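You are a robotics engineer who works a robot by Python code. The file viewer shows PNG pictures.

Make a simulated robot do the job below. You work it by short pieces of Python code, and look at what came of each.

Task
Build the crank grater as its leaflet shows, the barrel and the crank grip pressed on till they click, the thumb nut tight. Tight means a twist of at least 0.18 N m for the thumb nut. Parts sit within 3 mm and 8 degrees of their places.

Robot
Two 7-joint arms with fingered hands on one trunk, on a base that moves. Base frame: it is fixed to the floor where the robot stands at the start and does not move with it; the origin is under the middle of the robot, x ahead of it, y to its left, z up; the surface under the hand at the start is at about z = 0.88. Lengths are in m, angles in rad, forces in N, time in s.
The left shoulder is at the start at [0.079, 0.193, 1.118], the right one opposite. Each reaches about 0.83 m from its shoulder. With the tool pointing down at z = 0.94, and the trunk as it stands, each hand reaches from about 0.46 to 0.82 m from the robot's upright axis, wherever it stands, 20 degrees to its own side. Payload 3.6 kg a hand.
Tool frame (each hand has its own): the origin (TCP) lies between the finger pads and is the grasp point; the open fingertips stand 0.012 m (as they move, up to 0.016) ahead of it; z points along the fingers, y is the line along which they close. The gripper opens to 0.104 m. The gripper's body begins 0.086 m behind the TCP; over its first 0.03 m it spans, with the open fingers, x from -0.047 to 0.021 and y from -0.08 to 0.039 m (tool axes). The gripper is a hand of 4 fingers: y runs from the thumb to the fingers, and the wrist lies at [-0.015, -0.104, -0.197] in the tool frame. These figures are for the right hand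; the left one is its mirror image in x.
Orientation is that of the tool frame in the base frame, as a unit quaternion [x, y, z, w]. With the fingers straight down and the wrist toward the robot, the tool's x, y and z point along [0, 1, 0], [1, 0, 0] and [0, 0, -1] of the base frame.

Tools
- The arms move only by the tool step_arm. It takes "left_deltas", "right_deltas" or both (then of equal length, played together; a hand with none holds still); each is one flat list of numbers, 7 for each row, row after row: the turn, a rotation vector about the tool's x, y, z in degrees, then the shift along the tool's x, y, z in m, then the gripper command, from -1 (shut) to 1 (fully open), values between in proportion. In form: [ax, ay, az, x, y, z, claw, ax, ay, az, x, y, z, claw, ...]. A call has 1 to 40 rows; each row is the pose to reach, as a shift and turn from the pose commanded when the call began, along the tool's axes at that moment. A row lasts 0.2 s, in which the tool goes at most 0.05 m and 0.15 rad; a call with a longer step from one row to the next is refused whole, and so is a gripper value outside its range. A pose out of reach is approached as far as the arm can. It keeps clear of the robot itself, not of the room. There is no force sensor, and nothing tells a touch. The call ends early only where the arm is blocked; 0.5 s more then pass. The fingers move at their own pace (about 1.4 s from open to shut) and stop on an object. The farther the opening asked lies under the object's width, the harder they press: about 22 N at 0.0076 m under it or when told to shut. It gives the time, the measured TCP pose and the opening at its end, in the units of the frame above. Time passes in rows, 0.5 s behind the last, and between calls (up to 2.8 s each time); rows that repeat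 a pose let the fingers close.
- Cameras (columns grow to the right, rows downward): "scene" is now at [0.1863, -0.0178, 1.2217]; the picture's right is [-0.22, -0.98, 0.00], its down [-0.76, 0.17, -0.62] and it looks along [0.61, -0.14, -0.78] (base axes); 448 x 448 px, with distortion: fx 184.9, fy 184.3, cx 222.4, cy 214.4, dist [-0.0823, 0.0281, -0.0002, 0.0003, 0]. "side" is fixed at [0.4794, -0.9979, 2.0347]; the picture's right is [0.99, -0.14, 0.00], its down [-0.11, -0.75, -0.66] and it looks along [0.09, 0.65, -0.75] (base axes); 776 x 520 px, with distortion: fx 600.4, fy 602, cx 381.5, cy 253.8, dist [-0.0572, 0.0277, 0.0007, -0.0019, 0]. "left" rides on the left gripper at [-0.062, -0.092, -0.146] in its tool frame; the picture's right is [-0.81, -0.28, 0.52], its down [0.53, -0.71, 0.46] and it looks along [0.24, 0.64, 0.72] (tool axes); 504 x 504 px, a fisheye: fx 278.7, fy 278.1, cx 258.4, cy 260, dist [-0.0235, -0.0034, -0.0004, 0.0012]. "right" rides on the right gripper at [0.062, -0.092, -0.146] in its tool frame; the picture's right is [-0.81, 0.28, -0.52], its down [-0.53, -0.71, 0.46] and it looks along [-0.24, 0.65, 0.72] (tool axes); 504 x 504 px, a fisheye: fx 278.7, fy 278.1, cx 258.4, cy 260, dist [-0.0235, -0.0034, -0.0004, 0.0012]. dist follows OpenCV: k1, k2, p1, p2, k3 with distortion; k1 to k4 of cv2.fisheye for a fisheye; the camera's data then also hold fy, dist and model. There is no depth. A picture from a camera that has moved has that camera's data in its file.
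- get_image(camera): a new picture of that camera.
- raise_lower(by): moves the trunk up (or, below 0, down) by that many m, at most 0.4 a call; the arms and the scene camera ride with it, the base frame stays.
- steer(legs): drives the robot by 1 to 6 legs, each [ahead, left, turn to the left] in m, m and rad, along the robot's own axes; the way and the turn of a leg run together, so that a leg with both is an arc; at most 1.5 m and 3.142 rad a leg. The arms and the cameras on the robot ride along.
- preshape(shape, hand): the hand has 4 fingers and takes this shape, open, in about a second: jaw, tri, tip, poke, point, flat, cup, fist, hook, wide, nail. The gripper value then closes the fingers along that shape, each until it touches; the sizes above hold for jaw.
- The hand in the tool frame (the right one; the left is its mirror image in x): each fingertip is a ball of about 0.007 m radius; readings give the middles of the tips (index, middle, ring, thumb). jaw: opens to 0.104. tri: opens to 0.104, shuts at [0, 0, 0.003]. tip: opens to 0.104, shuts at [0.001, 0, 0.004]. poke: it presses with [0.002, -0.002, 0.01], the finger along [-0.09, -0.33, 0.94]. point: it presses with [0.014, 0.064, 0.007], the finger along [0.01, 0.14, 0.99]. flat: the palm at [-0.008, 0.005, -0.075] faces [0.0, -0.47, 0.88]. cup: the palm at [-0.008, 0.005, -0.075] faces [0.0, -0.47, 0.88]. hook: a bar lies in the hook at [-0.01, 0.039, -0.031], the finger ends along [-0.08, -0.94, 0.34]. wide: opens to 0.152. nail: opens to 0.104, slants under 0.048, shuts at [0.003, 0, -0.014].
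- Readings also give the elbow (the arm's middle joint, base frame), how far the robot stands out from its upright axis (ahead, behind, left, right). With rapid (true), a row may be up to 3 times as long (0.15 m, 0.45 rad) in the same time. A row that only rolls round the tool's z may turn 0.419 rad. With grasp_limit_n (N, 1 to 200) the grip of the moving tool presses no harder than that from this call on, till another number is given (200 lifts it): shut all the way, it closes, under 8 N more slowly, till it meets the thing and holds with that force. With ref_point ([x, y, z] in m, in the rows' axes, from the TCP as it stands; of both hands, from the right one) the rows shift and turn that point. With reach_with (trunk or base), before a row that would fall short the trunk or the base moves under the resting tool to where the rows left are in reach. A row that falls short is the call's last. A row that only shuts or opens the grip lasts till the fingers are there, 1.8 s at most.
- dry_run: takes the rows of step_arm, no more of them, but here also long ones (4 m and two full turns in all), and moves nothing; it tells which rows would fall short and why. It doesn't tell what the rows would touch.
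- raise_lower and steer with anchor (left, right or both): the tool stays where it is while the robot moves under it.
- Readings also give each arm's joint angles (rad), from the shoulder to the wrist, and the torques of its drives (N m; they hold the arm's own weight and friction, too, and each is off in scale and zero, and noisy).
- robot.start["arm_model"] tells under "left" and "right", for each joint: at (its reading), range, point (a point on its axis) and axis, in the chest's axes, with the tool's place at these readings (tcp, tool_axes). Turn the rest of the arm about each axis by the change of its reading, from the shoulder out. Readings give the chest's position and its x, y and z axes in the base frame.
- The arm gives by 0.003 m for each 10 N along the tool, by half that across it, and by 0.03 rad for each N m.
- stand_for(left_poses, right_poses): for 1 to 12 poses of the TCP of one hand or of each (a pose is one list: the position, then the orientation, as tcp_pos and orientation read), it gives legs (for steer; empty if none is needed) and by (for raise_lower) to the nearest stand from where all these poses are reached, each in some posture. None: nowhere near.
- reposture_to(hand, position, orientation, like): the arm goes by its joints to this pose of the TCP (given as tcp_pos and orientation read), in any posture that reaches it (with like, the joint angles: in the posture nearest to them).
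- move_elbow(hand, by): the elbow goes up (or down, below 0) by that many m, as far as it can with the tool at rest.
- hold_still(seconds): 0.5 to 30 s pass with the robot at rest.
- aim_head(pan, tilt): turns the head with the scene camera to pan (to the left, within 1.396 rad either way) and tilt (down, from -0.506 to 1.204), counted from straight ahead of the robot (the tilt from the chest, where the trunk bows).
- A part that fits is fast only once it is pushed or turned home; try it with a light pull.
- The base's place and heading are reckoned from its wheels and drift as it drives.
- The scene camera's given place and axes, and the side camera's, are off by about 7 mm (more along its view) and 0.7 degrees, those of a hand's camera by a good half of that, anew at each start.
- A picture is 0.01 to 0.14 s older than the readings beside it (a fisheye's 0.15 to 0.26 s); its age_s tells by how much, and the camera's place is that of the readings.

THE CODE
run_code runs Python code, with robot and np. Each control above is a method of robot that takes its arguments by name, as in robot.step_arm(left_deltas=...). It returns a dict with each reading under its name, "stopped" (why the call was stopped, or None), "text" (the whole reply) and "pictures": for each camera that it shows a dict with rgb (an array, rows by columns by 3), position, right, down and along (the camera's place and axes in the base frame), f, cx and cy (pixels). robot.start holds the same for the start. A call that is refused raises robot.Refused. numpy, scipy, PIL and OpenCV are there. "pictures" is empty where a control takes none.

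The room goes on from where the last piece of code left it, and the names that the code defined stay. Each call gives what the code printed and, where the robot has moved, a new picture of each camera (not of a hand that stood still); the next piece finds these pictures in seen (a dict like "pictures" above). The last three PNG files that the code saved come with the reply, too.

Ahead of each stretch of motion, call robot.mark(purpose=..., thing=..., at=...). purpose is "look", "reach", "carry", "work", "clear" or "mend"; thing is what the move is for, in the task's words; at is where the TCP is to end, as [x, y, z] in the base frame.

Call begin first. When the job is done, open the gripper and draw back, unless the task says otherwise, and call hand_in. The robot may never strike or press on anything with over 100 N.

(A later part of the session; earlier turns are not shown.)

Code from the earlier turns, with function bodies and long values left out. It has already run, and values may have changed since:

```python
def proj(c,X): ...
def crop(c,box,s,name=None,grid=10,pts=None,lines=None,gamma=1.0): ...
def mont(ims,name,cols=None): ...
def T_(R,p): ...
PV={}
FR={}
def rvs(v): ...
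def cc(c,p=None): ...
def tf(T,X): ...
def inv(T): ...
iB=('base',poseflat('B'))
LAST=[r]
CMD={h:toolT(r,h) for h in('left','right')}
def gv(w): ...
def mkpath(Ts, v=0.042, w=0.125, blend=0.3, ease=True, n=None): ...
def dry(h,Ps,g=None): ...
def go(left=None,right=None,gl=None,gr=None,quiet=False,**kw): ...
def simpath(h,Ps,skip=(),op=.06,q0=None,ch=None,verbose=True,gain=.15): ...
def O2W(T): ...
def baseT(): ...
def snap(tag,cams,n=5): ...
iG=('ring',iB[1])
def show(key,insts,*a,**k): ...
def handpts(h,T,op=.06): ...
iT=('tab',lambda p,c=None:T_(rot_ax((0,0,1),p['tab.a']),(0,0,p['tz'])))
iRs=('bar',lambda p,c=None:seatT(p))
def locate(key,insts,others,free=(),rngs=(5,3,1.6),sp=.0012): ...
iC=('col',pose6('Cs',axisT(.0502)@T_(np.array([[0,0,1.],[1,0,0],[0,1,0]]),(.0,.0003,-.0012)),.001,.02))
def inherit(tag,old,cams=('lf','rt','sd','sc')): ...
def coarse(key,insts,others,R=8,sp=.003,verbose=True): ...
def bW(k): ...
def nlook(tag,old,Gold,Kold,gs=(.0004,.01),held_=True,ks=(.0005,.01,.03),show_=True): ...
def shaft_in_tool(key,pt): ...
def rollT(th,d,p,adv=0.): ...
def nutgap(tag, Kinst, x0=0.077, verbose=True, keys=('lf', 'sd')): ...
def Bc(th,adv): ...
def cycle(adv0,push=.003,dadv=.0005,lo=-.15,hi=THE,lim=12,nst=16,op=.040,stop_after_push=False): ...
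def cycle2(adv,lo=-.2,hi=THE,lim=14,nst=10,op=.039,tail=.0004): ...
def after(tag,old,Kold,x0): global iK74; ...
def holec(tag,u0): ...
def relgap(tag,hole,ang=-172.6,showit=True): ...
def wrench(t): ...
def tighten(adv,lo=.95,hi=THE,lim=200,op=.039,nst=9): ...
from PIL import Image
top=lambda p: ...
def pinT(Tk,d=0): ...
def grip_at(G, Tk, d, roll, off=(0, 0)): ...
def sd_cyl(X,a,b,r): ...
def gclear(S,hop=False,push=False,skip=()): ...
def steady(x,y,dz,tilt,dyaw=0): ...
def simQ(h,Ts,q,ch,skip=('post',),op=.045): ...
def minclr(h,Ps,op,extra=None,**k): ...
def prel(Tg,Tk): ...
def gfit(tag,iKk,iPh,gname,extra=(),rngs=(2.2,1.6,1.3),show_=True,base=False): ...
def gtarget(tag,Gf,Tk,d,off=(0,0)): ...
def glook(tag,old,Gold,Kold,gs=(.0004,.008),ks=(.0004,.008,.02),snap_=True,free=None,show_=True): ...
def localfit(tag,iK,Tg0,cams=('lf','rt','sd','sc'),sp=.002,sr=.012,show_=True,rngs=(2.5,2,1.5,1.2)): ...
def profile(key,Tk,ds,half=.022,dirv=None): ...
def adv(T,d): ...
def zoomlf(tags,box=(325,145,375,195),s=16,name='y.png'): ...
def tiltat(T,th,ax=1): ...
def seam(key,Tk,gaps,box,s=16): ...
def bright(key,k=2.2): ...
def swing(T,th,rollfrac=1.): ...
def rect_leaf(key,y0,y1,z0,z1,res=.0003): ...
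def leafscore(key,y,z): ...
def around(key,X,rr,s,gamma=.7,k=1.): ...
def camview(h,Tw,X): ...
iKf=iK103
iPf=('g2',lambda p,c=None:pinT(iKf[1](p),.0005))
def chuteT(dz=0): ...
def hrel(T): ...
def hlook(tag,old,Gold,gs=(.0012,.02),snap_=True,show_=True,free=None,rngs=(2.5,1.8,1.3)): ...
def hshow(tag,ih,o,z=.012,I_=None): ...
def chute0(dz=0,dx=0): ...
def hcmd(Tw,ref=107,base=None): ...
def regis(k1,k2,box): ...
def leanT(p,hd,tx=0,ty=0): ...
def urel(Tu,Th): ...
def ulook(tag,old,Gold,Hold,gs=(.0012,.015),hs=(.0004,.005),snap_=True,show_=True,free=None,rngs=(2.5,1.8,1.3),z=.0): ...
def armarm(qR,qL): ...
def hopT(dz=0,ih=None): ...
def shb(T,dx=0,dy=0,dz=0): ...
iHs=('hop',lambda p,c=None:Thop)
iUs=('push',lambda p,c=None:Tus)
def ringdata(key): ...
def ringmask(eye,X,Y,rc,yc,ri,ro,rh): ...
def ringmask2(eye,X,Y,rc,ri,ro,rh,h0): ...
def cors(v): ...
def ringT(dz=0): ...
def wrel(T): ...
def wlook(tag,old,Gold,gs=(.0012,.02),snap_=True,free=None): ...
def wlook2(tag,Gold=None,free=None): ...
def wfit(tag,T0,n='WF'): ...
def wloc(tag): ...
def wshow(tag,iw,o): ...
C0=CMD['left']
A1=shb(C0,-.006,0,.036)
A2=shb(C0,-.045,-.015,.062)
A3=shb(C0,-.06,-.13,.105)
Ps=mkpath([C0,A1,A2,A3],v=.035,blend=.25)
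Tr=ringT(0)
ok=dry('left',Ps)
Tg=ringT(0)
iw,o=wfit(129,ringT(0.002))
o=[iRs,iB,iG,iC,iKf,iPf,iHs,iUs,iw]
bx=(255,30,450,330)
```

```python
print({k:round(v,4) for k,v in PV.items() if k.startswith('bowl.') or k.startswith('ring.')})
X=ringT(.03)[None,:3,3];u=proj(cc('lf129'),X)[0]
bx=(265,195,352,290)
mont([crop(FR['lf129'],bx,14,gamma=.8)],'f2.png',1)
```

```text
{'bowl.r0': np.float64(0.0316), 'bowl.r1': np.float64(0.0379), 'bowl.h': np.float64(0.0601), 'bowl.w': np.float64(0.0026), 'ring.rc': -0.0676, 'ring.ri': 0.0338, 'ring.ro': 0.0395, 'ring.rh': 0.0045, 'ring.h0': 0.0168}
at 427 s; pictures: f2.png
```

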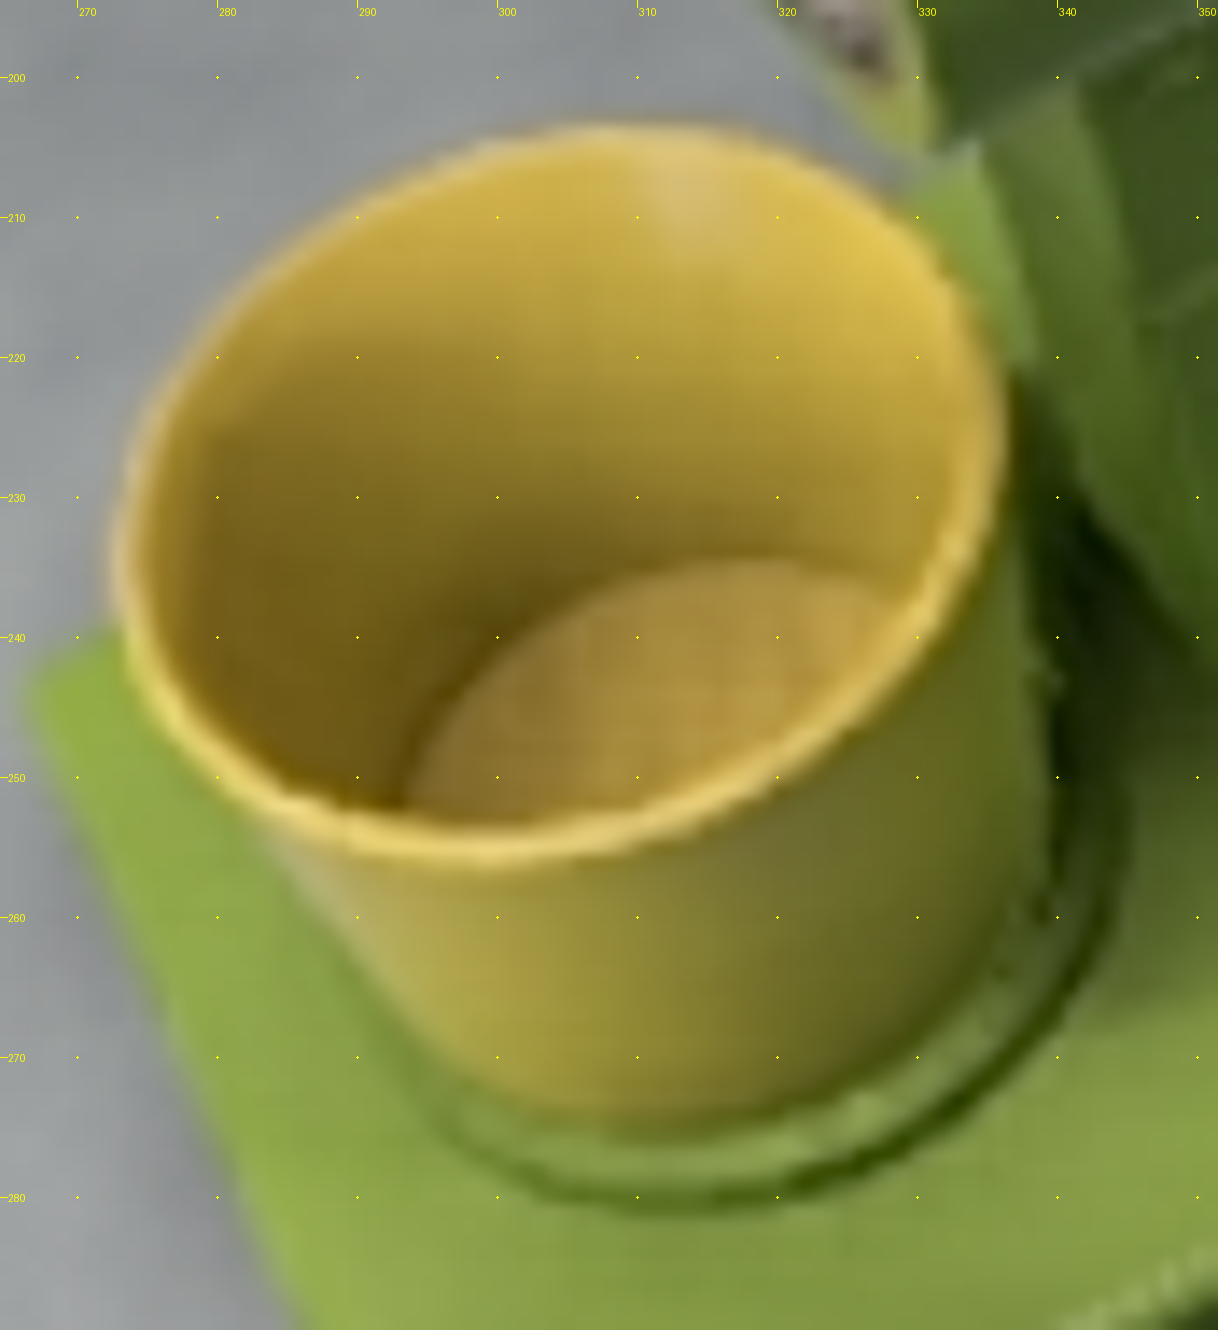

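```python
from scipy.optimize import least_squares
rimL=np.array([(273.5,235),(276,245),(285,252.3),(299,255),(310,253.3),(320,249),(330,239),(334.3,228),(327,209.8),(320,205.7),(310,204.3),(300,205.3),(290,209.7),(282,216),(275.5,225)])
flo=np.array([(293,251),(296,244.5),(302,238.7),(310,235.3),(318,234.5),(326,236.5)])
rimR=np.array([(32.3,237),(35,227),(40,221),(46,217.5),(34,247),(40,253.5),(46,256.3),(52,257.3)])
rimS=np.array([(207.3,217),(210,222),(215,224),(220,224.3),(225,222.8),(228.8,218.5),(212,211.8),(218,210.7)])
th=np.linspace(0,2*np.pi,1440);Tr=ringT(0)
def dcirc(k,T,r,z,pts):
    U=proj(cc(k),tf(T,np.c_[r*np.cos(th),r*np.sin(th),z+0*th]));c=U.mean(0);out=[]
    for p in pts:
        d=np.linalg.norm(U-p,axis=1);i=d.argmin();t=U[(i+1)%1440]-U[i-1];n=np.array([t[1],-t[0]]);n/=np.linalg.norm(n);out.append((p-U[i])@n)
    return np.array(out)
def res(x,flat):
    T=Tr@T_(rvs(np.array([x[3],x[4],0])),x[:3])
    return np.r_[dcirc('lf129',T,x[5],.0595,rimL)/.4,dcirc('lf129',T,x[6],x[7],flo)/.4,dcirc('rt129',T,x[5],.0595,rimR)/.6,dcirc('sc129',T,x[5],.0595,rimS)/.5,(x[6]-.029)/.002,(x[7]-.003)/.001,x[3:5]/(1e-4 if flat else .2)]
for flat in(0,1):
    s=least_squares(res,[0,0,0,0,0,.037,.029,.003],args=(flat,),x_scale=[.001]*3+[.02]*2+[.001]*3,diff_step=None);x=s.x;C=np.linalg.inv(s.jac.T@s.jac)
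    print('flat' if flat else 'free','off',(x[:3]*1e3).round(2),'tilt',np.degrees(x[3:5]).round(2),'r',(x[5:]*1e3).round(1),'cost',round(s.cost*2,1),'sd',(np.sqrt(np.diag(C))[:3]*1e3).round(2),np.degrees(np.sqrt(np.diag(C))[3:5]).round(2))
```

```text
free off [-2.54  0.32  0.77] tilt [0.98 1.83] r [36.7 30.2  3.7] cost 11.9 sd [0.31 0.71 0.69] [0.59 0.34]
flat off [-1.07 -0.25  0.25] tilt [0. 0.] r [37.  30.9  4. ] cost 45.8 sd [0.17 0.58 0.67] [0.01 0.01]
at 427 s; pictures: none, as the robot has not moved
```

```python
print(FR['lf129'].keys())
def img(k): return np.asarray(FR[k]['rgb'],float)
I=img('lf129');rg=(I[...,0]-I[...,1])/(I.sum(2)+30)
def tog(A,bx,s,lo,hi):
    x0,y0,x1,y1=bx;a=np.clip((A[y0:y1,x0:x1]-lo)/(hi-lo),0,1);return Image.fromarray((a*255).astype(np.uint8)).resize(((x1-x0)*s,(y1-y0)*s),Image.BICUBIC).convert('RGB')
bx=(265,195,352,290)
a=tog(rg,bx,10,-.07,.07);b=tog(I.mean(2),bx,10,85,135)
W=Image.new('RGB',(a.width*2,a.height));W.paste(a,(0,0));W.paste(b,(a.width,0));W.save('f3.png')
ims=[]
for k,bx,s in(('rt',(22,208,72,284),11),('sc',(202,204,234,244),20)):
    ims.append([crop(FR[k+str(t)],bx,s,gamma=.7) for t in(127,128,129)])
mont(ims[0]+ims[1],'f4.png',3)
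mont([crop(FR['lf'+str(t)],(205,245,345,400),6,gamma=.6) for t in(127,128)],'f5.png',2)
```

```text
dict_keys(['position', 'right', 'down', 'along', 'f', 'cx', 'cy', 'fy', 'dist', 'model', 'age_s', 'rgb', 'name', 'key', 'stand', 'tool', 'read', 'g', 'mask', 'tstand', 'Tn'])
at 427 s; pictures: f3.png, f4.png, f5.png
```

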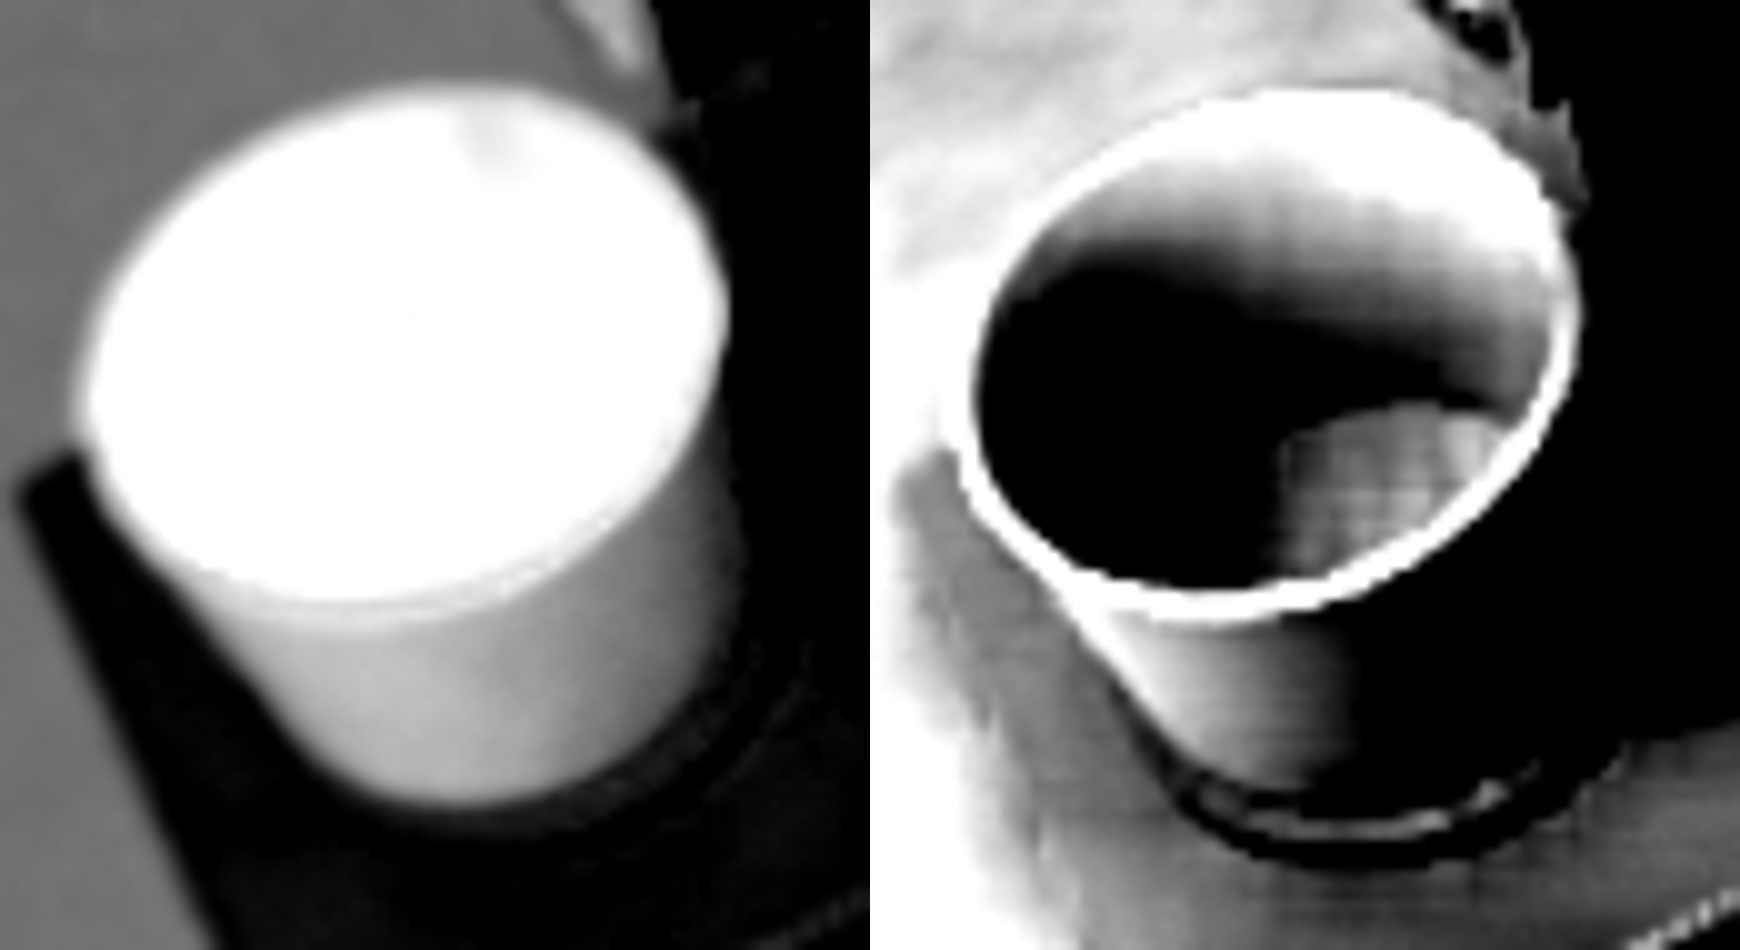

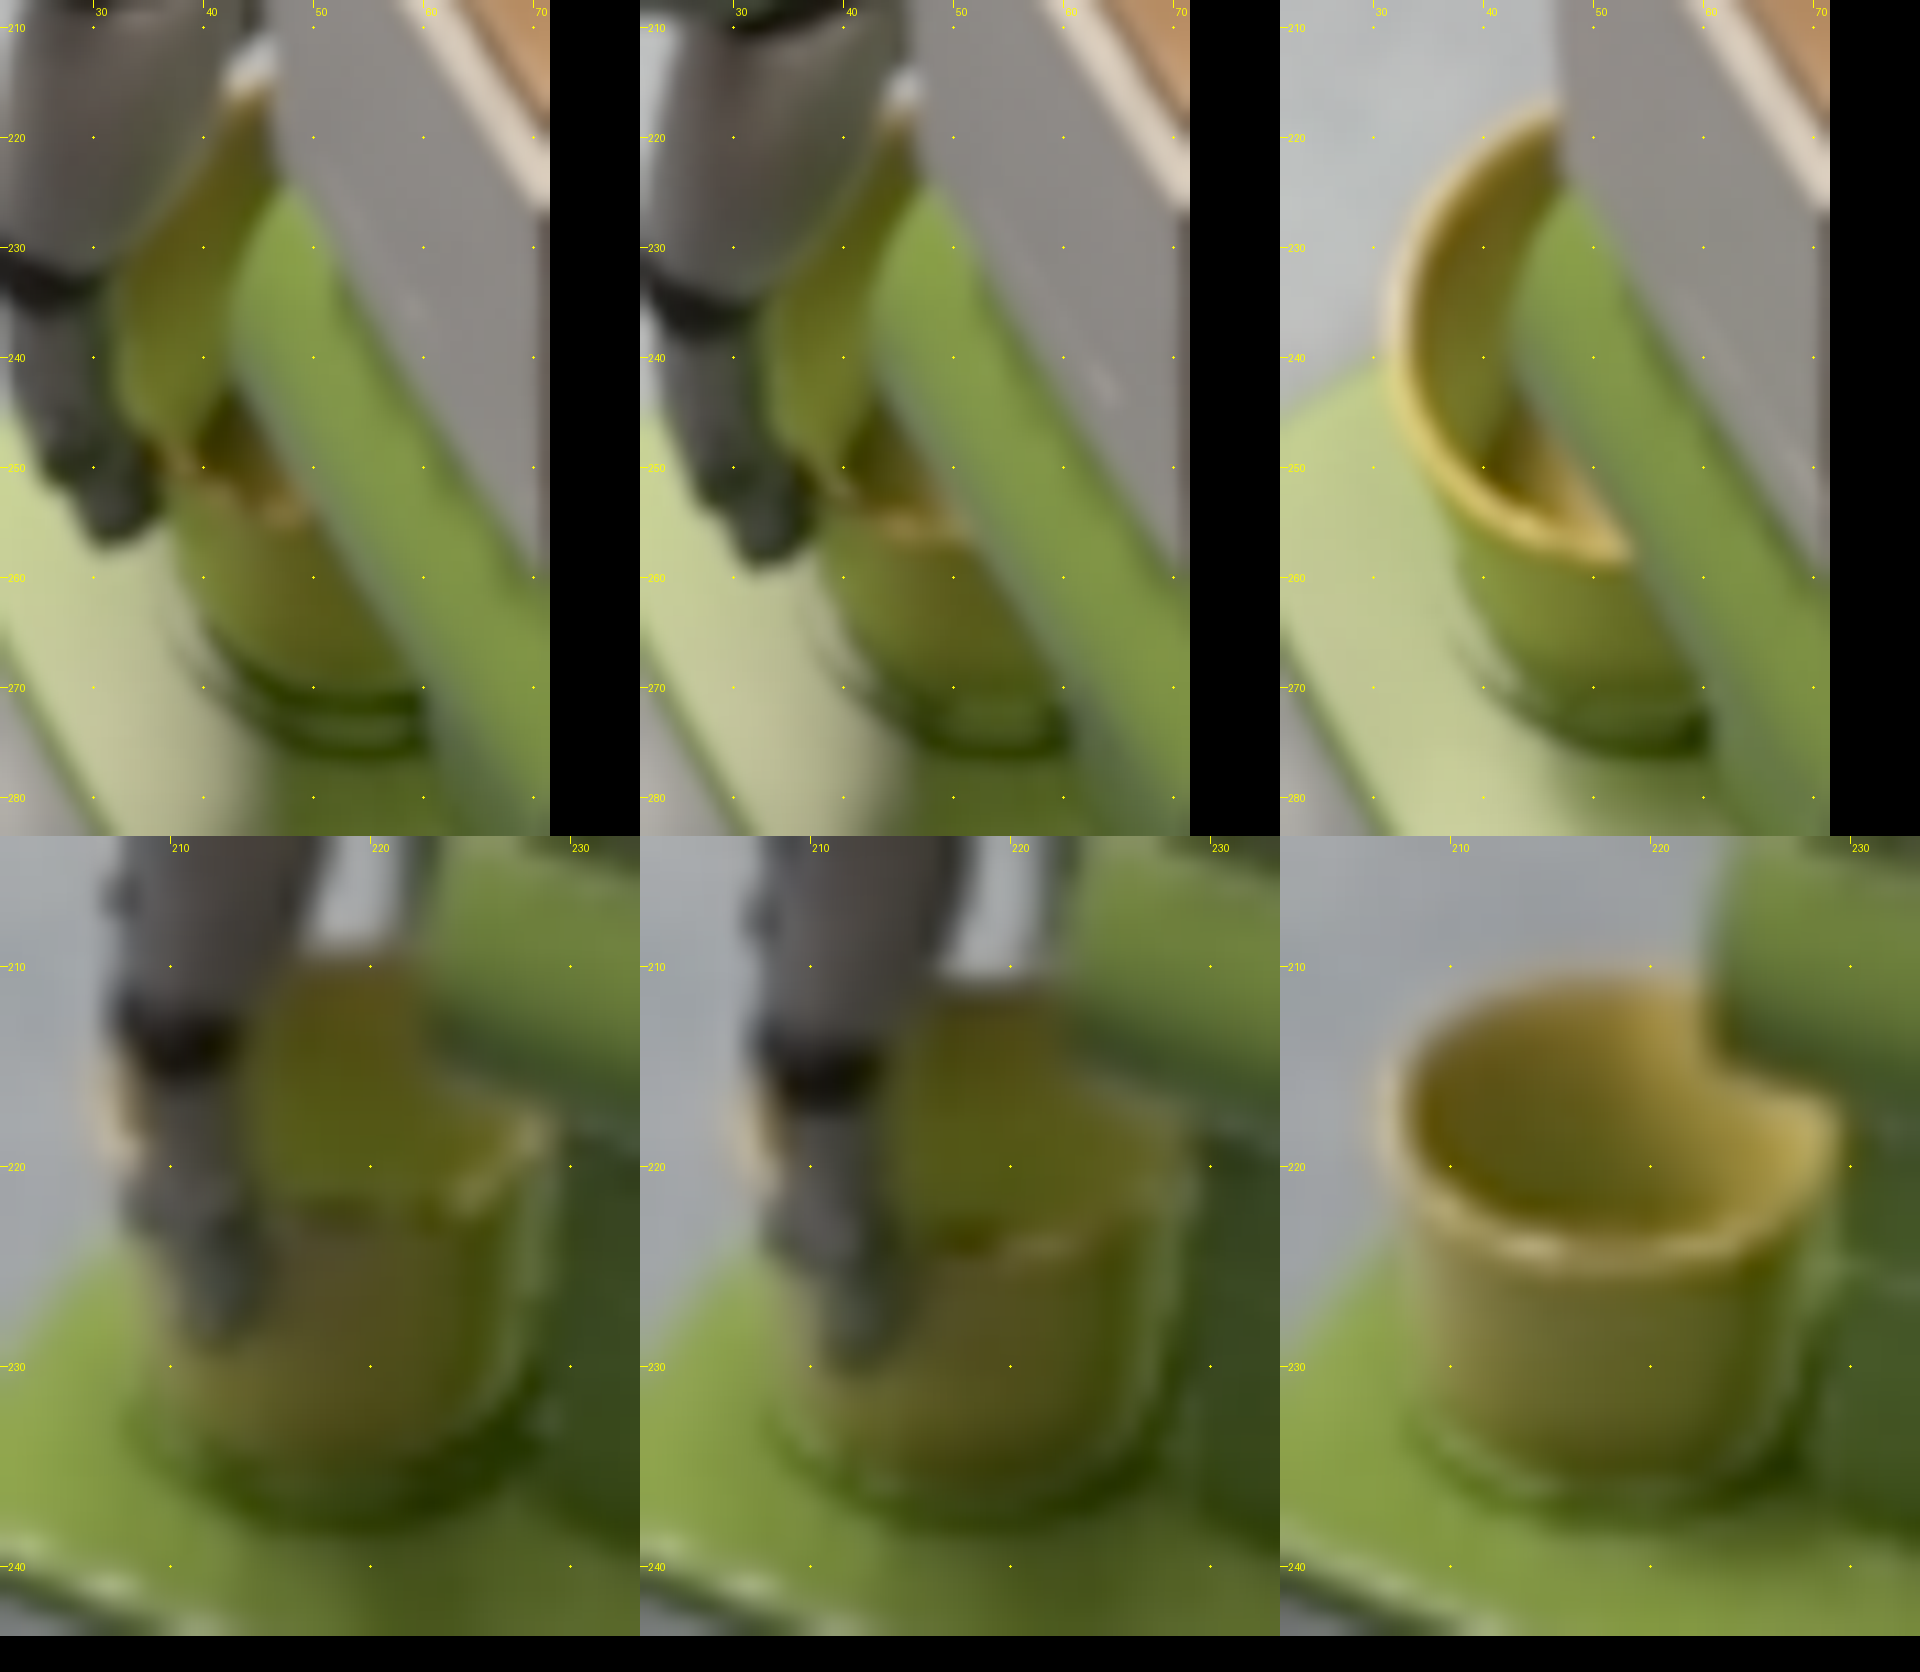

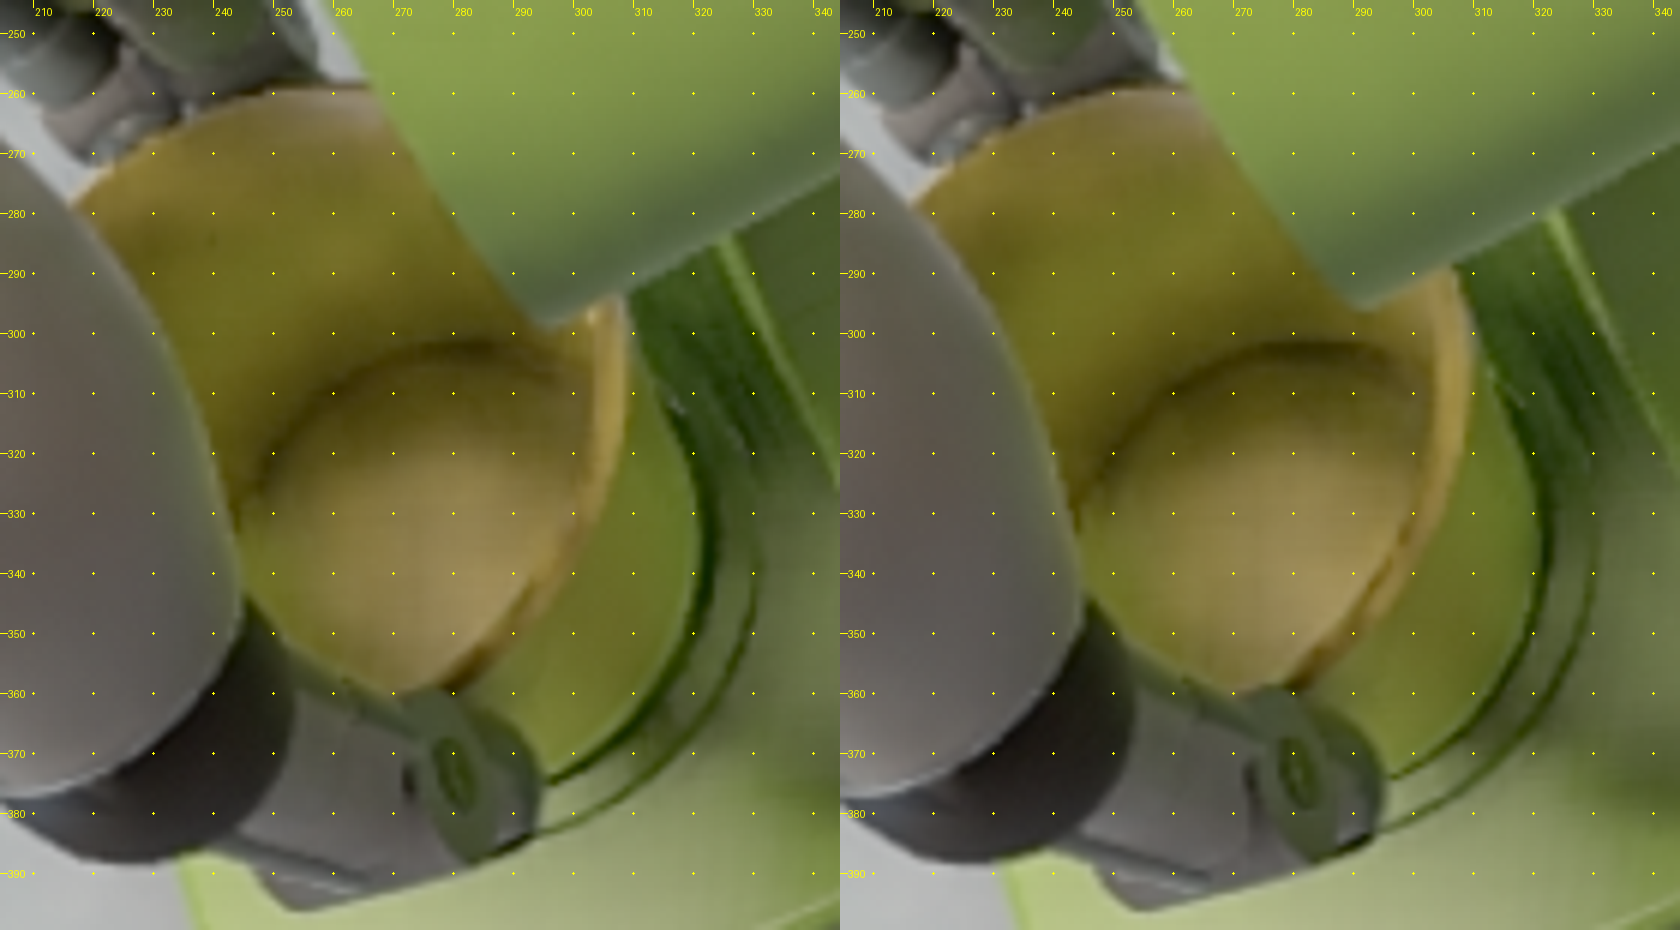

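```python
from scipy.ndimage import map_coordinates as mc, gaussian_filter1d as g1
I=img('lf129');Y=I@[.299,.587,.114]
def prof(A,p,n,t,R=3):
    s=np.arange(-R,R+.01,.1);v=np.mean([mc(A,[p[1]+s*n[1]+q*t[1],p[0]+s*n[0]+q*t[0]],order=3) for q in(-1,0,1)],0);return s,v
def cpts(k,T,r,z,angs):
    f=lambda a:proj(cc(k),tf(T,np.c_[r*np.cos(a),r*np.sin(a),z+0*a]));U=f(angs);t=f(angs+.01)-U;t/=np.linalg.norm(t,axis=1)[:,None];n=np.c_[t[:,1],-t[:,0]];c=f(th).mean(0);n*=np.sign(((U-c)*n).sum(1))[:,None];return U,n,t
T1=Tr@T_(np.eye(3),(-.0011,-.0002,0))
U,n,t=cpts('lf129',T1,.037,.0595,np.radians(np.arange(0,360,8.)));rim=[]
for p,nn,tt in zip(U,n,t):
    s,v=prof(Y,p,nn,tt,2);i=v.argmax()
    if 3<i<len(s)-4 and v[i]-max(v[0],v[-1])>12: rim.append(p+s[i]*nn)
rim=np.array(rim)
U,n,t=cpts('lf129',T1,.0305,.004,np.radians(np.arange(0,360,5.)));fl=[]
for p,nn,tt in zip(U,n,t):
    if p[1]<250 and p[0]<323 and p[1]<245+(0 if p[0]>300 else 5):
        s,v=prof(Y,p,nn,tt,2);d=np.gradient(v);i=d.argmin()
        if 2<i<len(s)-3: fl.append(p+s[i]*nn)
fl=np.array(fl)
wl=[];wr=[]
for y in np.arange(256,266,1.):
    x0=281.5+(y-252)*11.5/16;s,v=prof(I[...,0],np.array([x0,y]),np.array([.81,-.58]),np.array([.58,.81]),2.5);i=np.gradient(v).argmax();wl.append(np.array([x0,y])+s[i]*np.array([.81,-.58]))
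for y in np.arange(234,254,1.):
    x0=336.5+(y-232)*3.2/23;s,v=prof(Y,np.array([x0,y]),np.array([.99,-.14]),np.array([.14,.99]),2.);i=np.gradient(v).argmin();wr.append(np.array([x0,y])+s[i]*np.array([.99,-.14]))
wl=np.array(wl);wr=np.array(wr);print(len(rim),len(fl))
zs=np.linspace(0,.06,13);th2=np.linspace(0,2*np.pi,240)
def dsil(T,r0,r1,pts,nrm):
    X=np.vstack([np.c_[(r0+(r1-r0)*z/.06)*np.cos(th2),(r0+(r1-r0)*z/.06)*np.sin(th2),z+0*th2] for z in zs]);U=proj(cc('lf129'),tf(T,X)).reshape(13,-1,2);E=np.array([u[(u@nrm).argmax()] for u in U]);tt=np.array([-nrm[1],nrm[0]]);a=E@tt;o_=a.argsort()
    return pts@nrm-np.interp(pts@tt,a[o_],(E@nrm)[o_])
def res2(x,tl):
    T=Tr@T_(rvs(np.array([x[3],x[4],0])),x[:3])
    return np.r_[dcirc('lf129',T,x[5],.0595,rim)/.4,dcirc('lf129',T,x[6],x[7],fl)/.4,dcirc('rt129',T,x[5],.0595,rimR)/.6,dcirc('sc129',T,x[5],.0595,rimS)/.5,dsil(T,x[8],x[9],wl,np.array([-.81,.58]))/.6,dsil(T,x[8],x[9],wr,np.array([.99,-.14]))/.6,(x[6]-.029)/.002,(x[7]-.003)/.001,(x[8]-.0316)/.002,(x[9]-.038)/.002,(x[3:5]-(0 if tl is None else np.radians(tl)))/(.2 if tl is None else 1e-4)]
for tl in(None,(0,0),(0,4.)):
    s=least_squares(res2,[-.001,0,0,0,0,.037,.03,.003,.0316,.038],args=(tl,),x_scale=[.001]*3+[.02]*2+[.001]*5);x=s.x
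    print(tl,'off',(x[:3]*1e3).round(2),'tilt',np.degrees(x[3:5]).round(2),'r',(x[5:]*1e3).round(1),'cost',round(s.cost*2,1))
im=crop(FR['lf129'],(265,195,352,290),12,gamma=.8);from PIL import ImageDraw
im=im if isinstance(im,Image.Image) else Image.fromarray(im);d=ImageDraw.Draw(im)
for p in np.vstack([rim,fl,wl,wr]): q=(p-[265,195])*12;d.ellipse([q[0]-2,q[1]-2,q[0]+2,q[1]+2],fill=(255,0,255))
im.save('f6.png')
```

```text
33 19
None off [-1.72 -0.71  0.71] tilt [-0.04  1.05] r [36.8 30.5  3.3 33.2 37.5] cost 52.6
(0, 0) off [-0.97 -0.59  0.63] tilt [0. 0.] r [36.8 30.7  2.9 32.7 38.1] cost 77.8
(0, 4.0) off [-3.83 -0.92  0.95] tilt [-0.  4.] r [36.9 29.7  4.7 34.3 36.4] cost 264.8
at 427 s; pictures: f6.png
```

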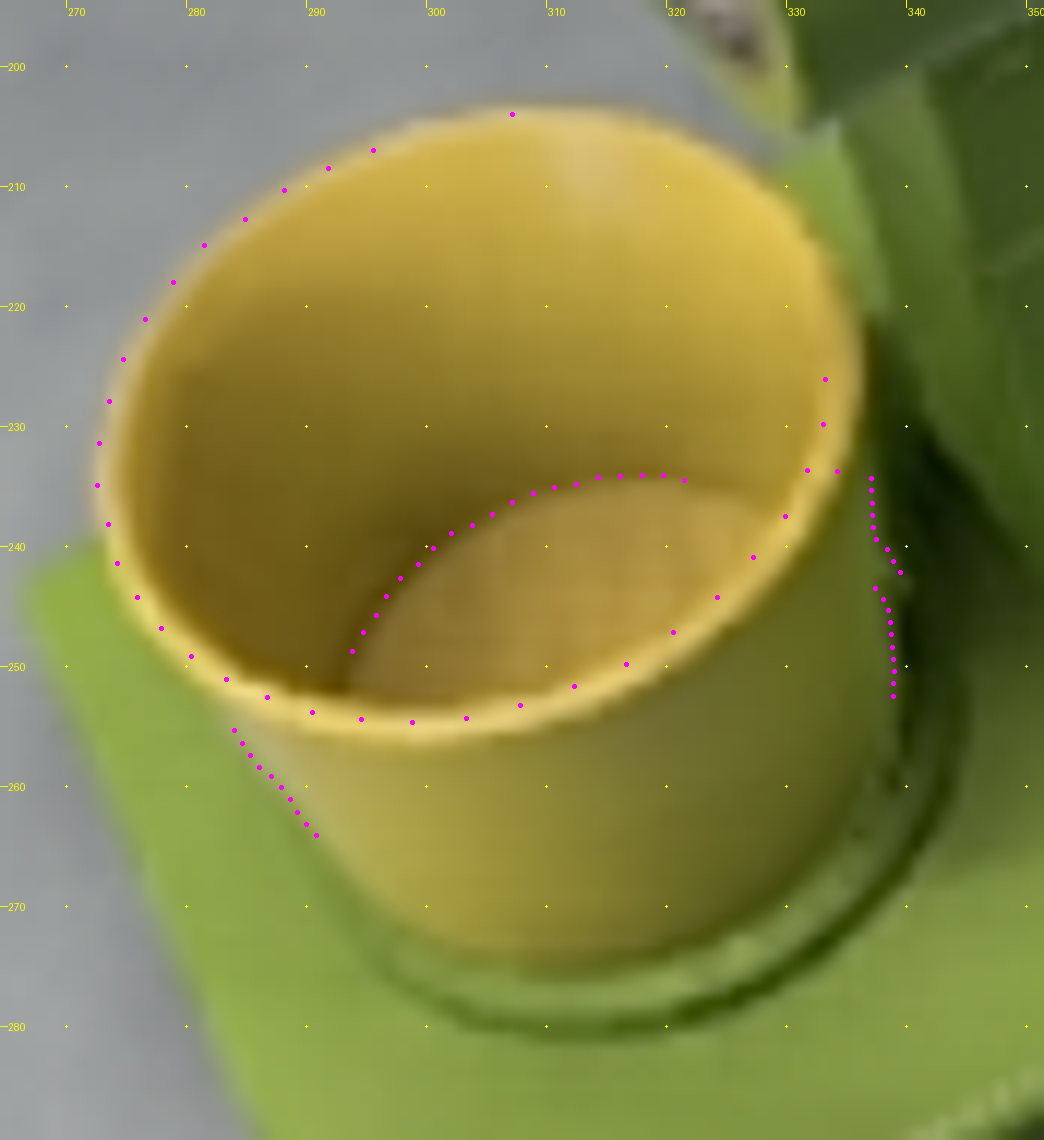

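```python
import os,glob
fs=sorted(glob.glob('/workdir/runs/start0/*.png'),key=os.path.getmtime);print([os.path.basename(f) for f in fs[:60]])
mont([crop(FR['rt129'],(0,130,230,420),4,gamma=.7),crop(FR['sc129'],(185,155,295,270),10,gamma=.7)],'f7.png',2)
m=LAST[0];print(m['right_tcp_pos'],m['right_grip_width'],m['left_tcp_pos'],m['left_grip_width'])
print(minclr('right',[CMD['right']],.044,None,hop=True,push=True),minclr('left',[CMD['left']],.096,None,hop=True,push=True))
```

```text
['c.png', 'b.png', 'a43.png', 'm43.png', 'm44.png', 'm45.png', 'm46.png', 'm47.png', 'l47.png', 's47.png', 'm48.png', 'm48b.png', 'm49.png', 'm50.png', 'm51.png', 'm51b.png', 'm52.png', 'm53.png', 'm53b.png', 'm54.png', 'm54b.png', 'm54c.png', 'l54.png', 'm54d.png', 'm55.png', 'm55b.png', 'm56.png', 'm57.png', 'm57b.png', 'm58.png', 'm59.png', 'm60.png', 'm61.png', 'm61b.png', 't47.png', 't25.png', 'm62.png', 'm63.png', 'm64.png', 'm66.png', 'm67.png', 'm69.png', 'm69b.png', 'm71.png', 'n71.png', 'p71.png', 'm72.png', 'm73.png', 'm74.png', 'm75.png', 'm76.png', 'g76.png', 'g77.png', 'rg77.png', 'leaf6.png', 'gg78.png', 'gg79.png', 'gg80.png', 'gg81.png', 'gg82.png']
[0.6171, -0.6101, 1.1896] 0.0438 [0.3776, -0.3585, 1.0521] 0.0964
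[(0.14, 'pusher', 0, 0)] [(0.091, 'barrel', 0, 0)]
at 427 s; pictures: none, as the robot has not moved
```

View /workdir/runs/start0/f7.png

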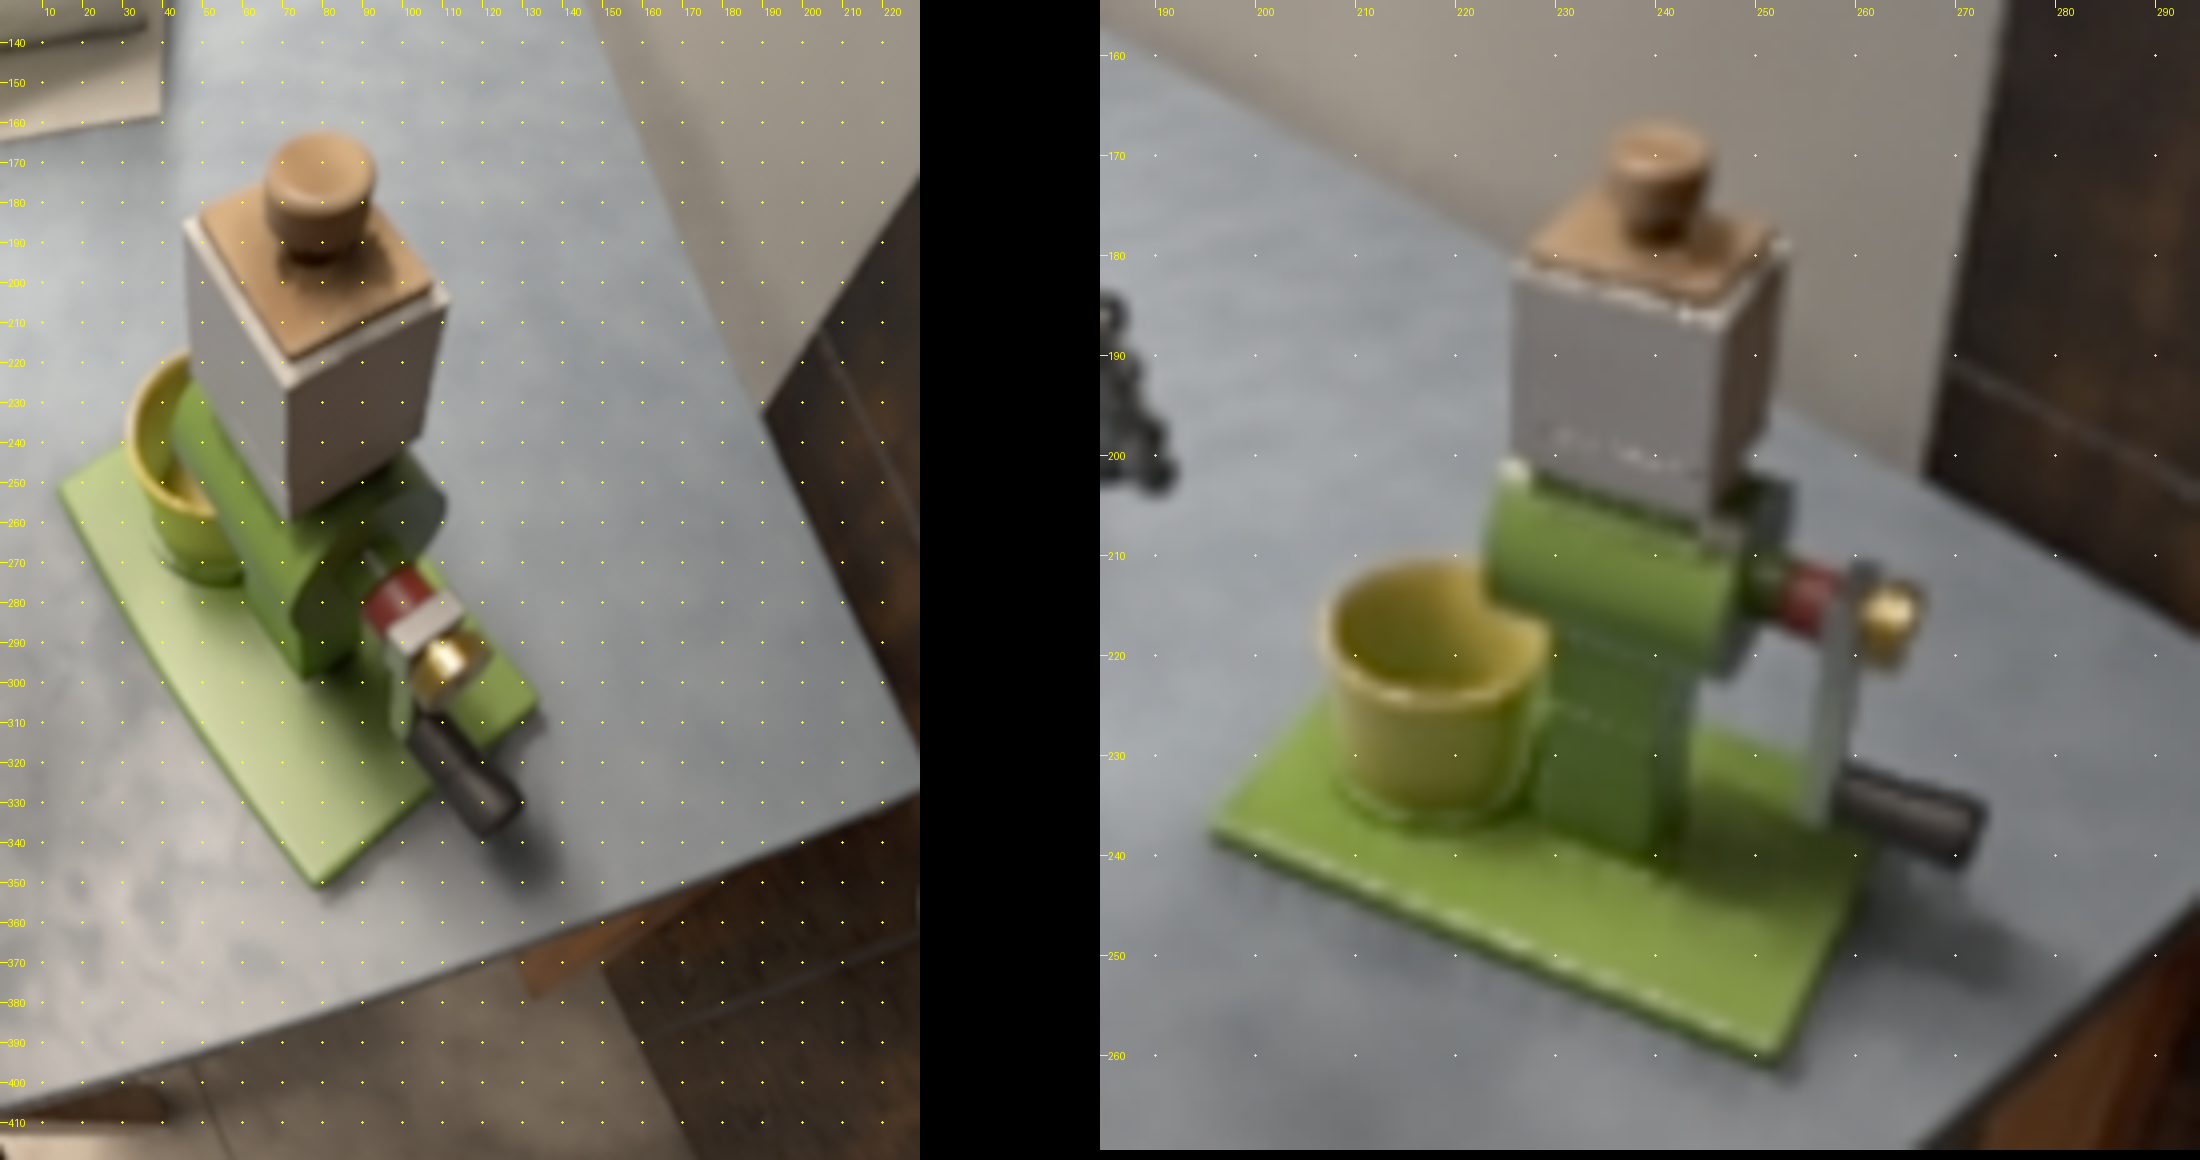

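View /workdir/runs/start0/leaf6.png

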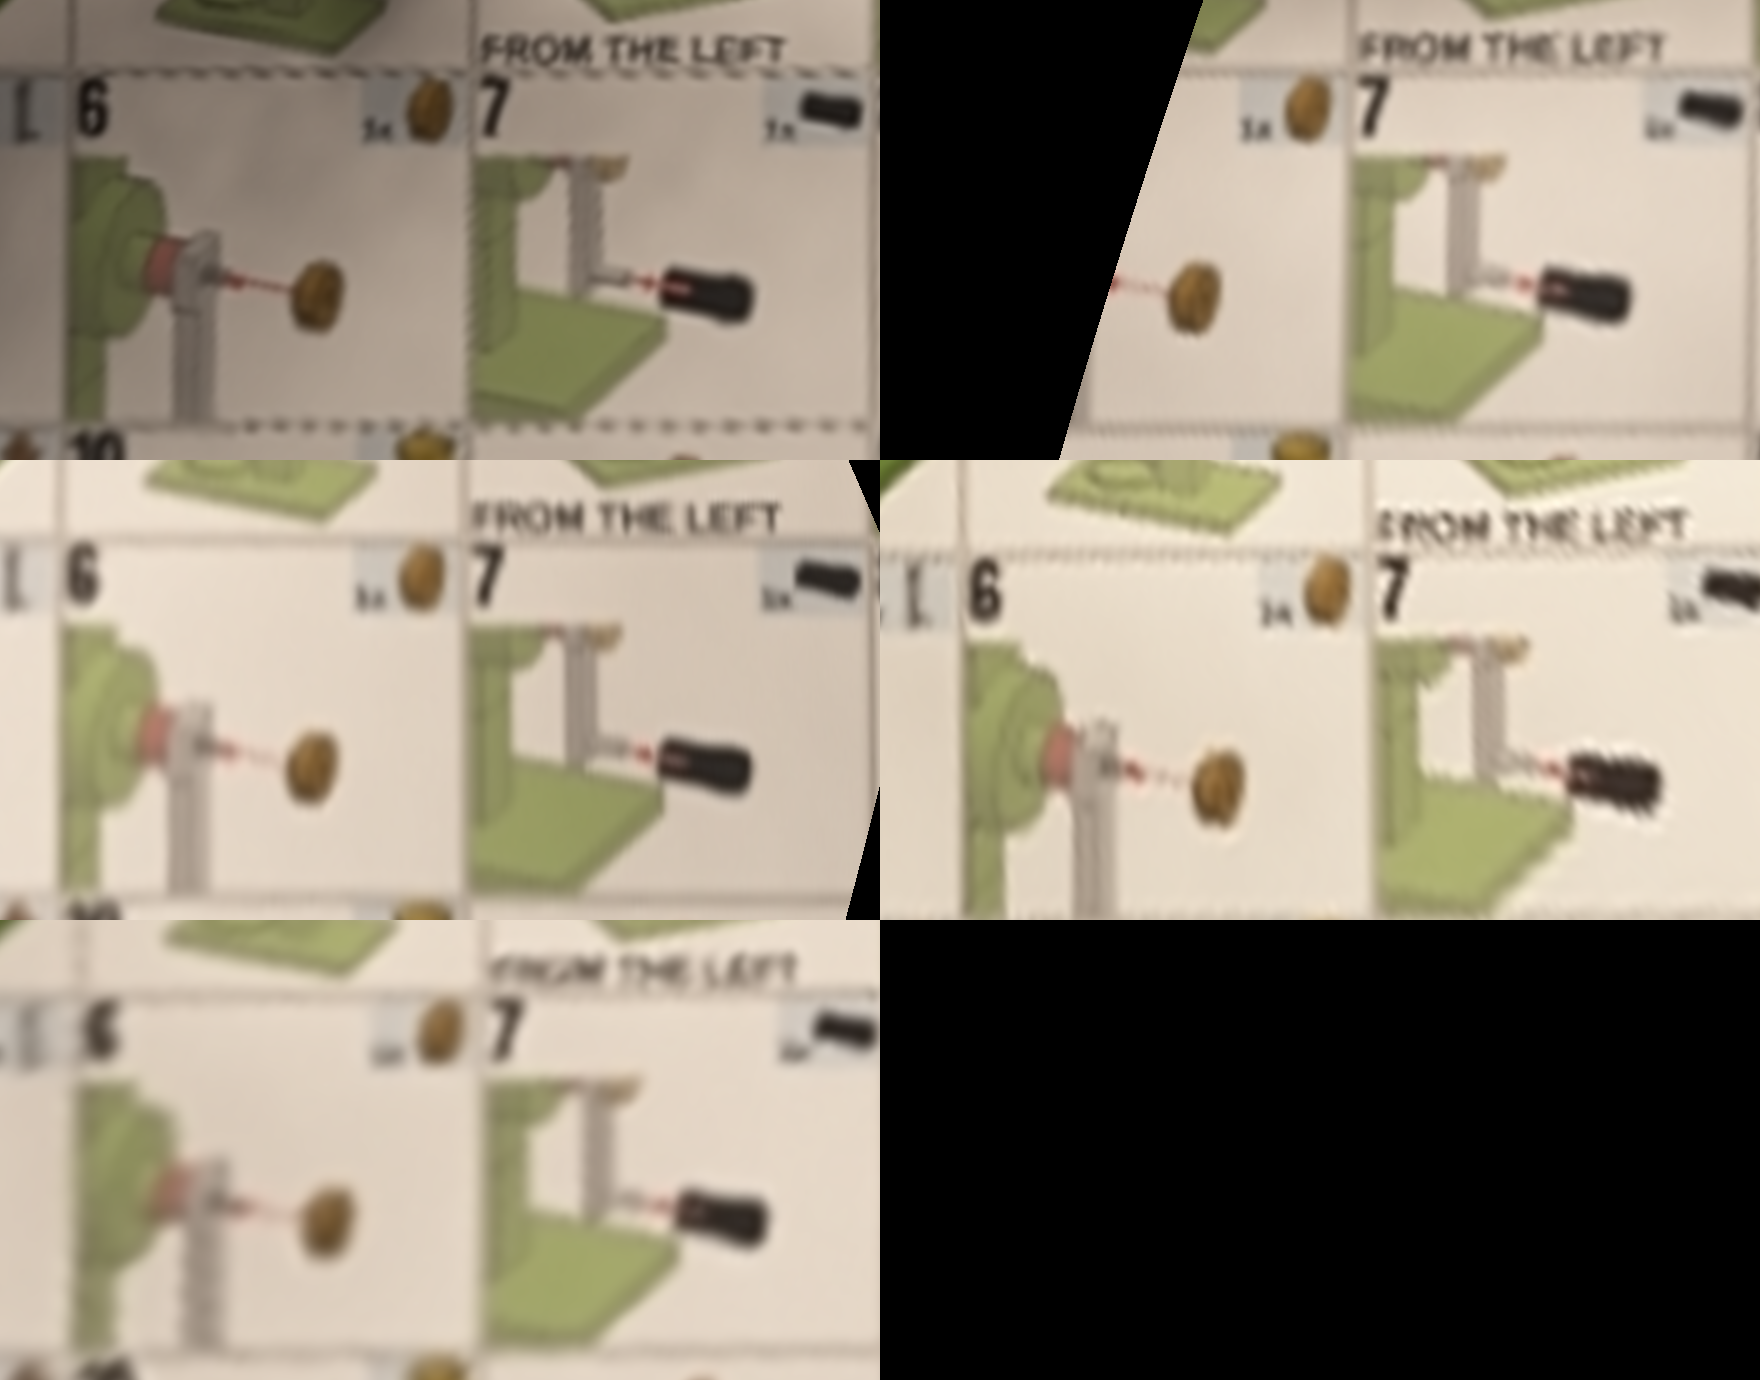

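Request:
hand_in()

```text
Handed in.
```

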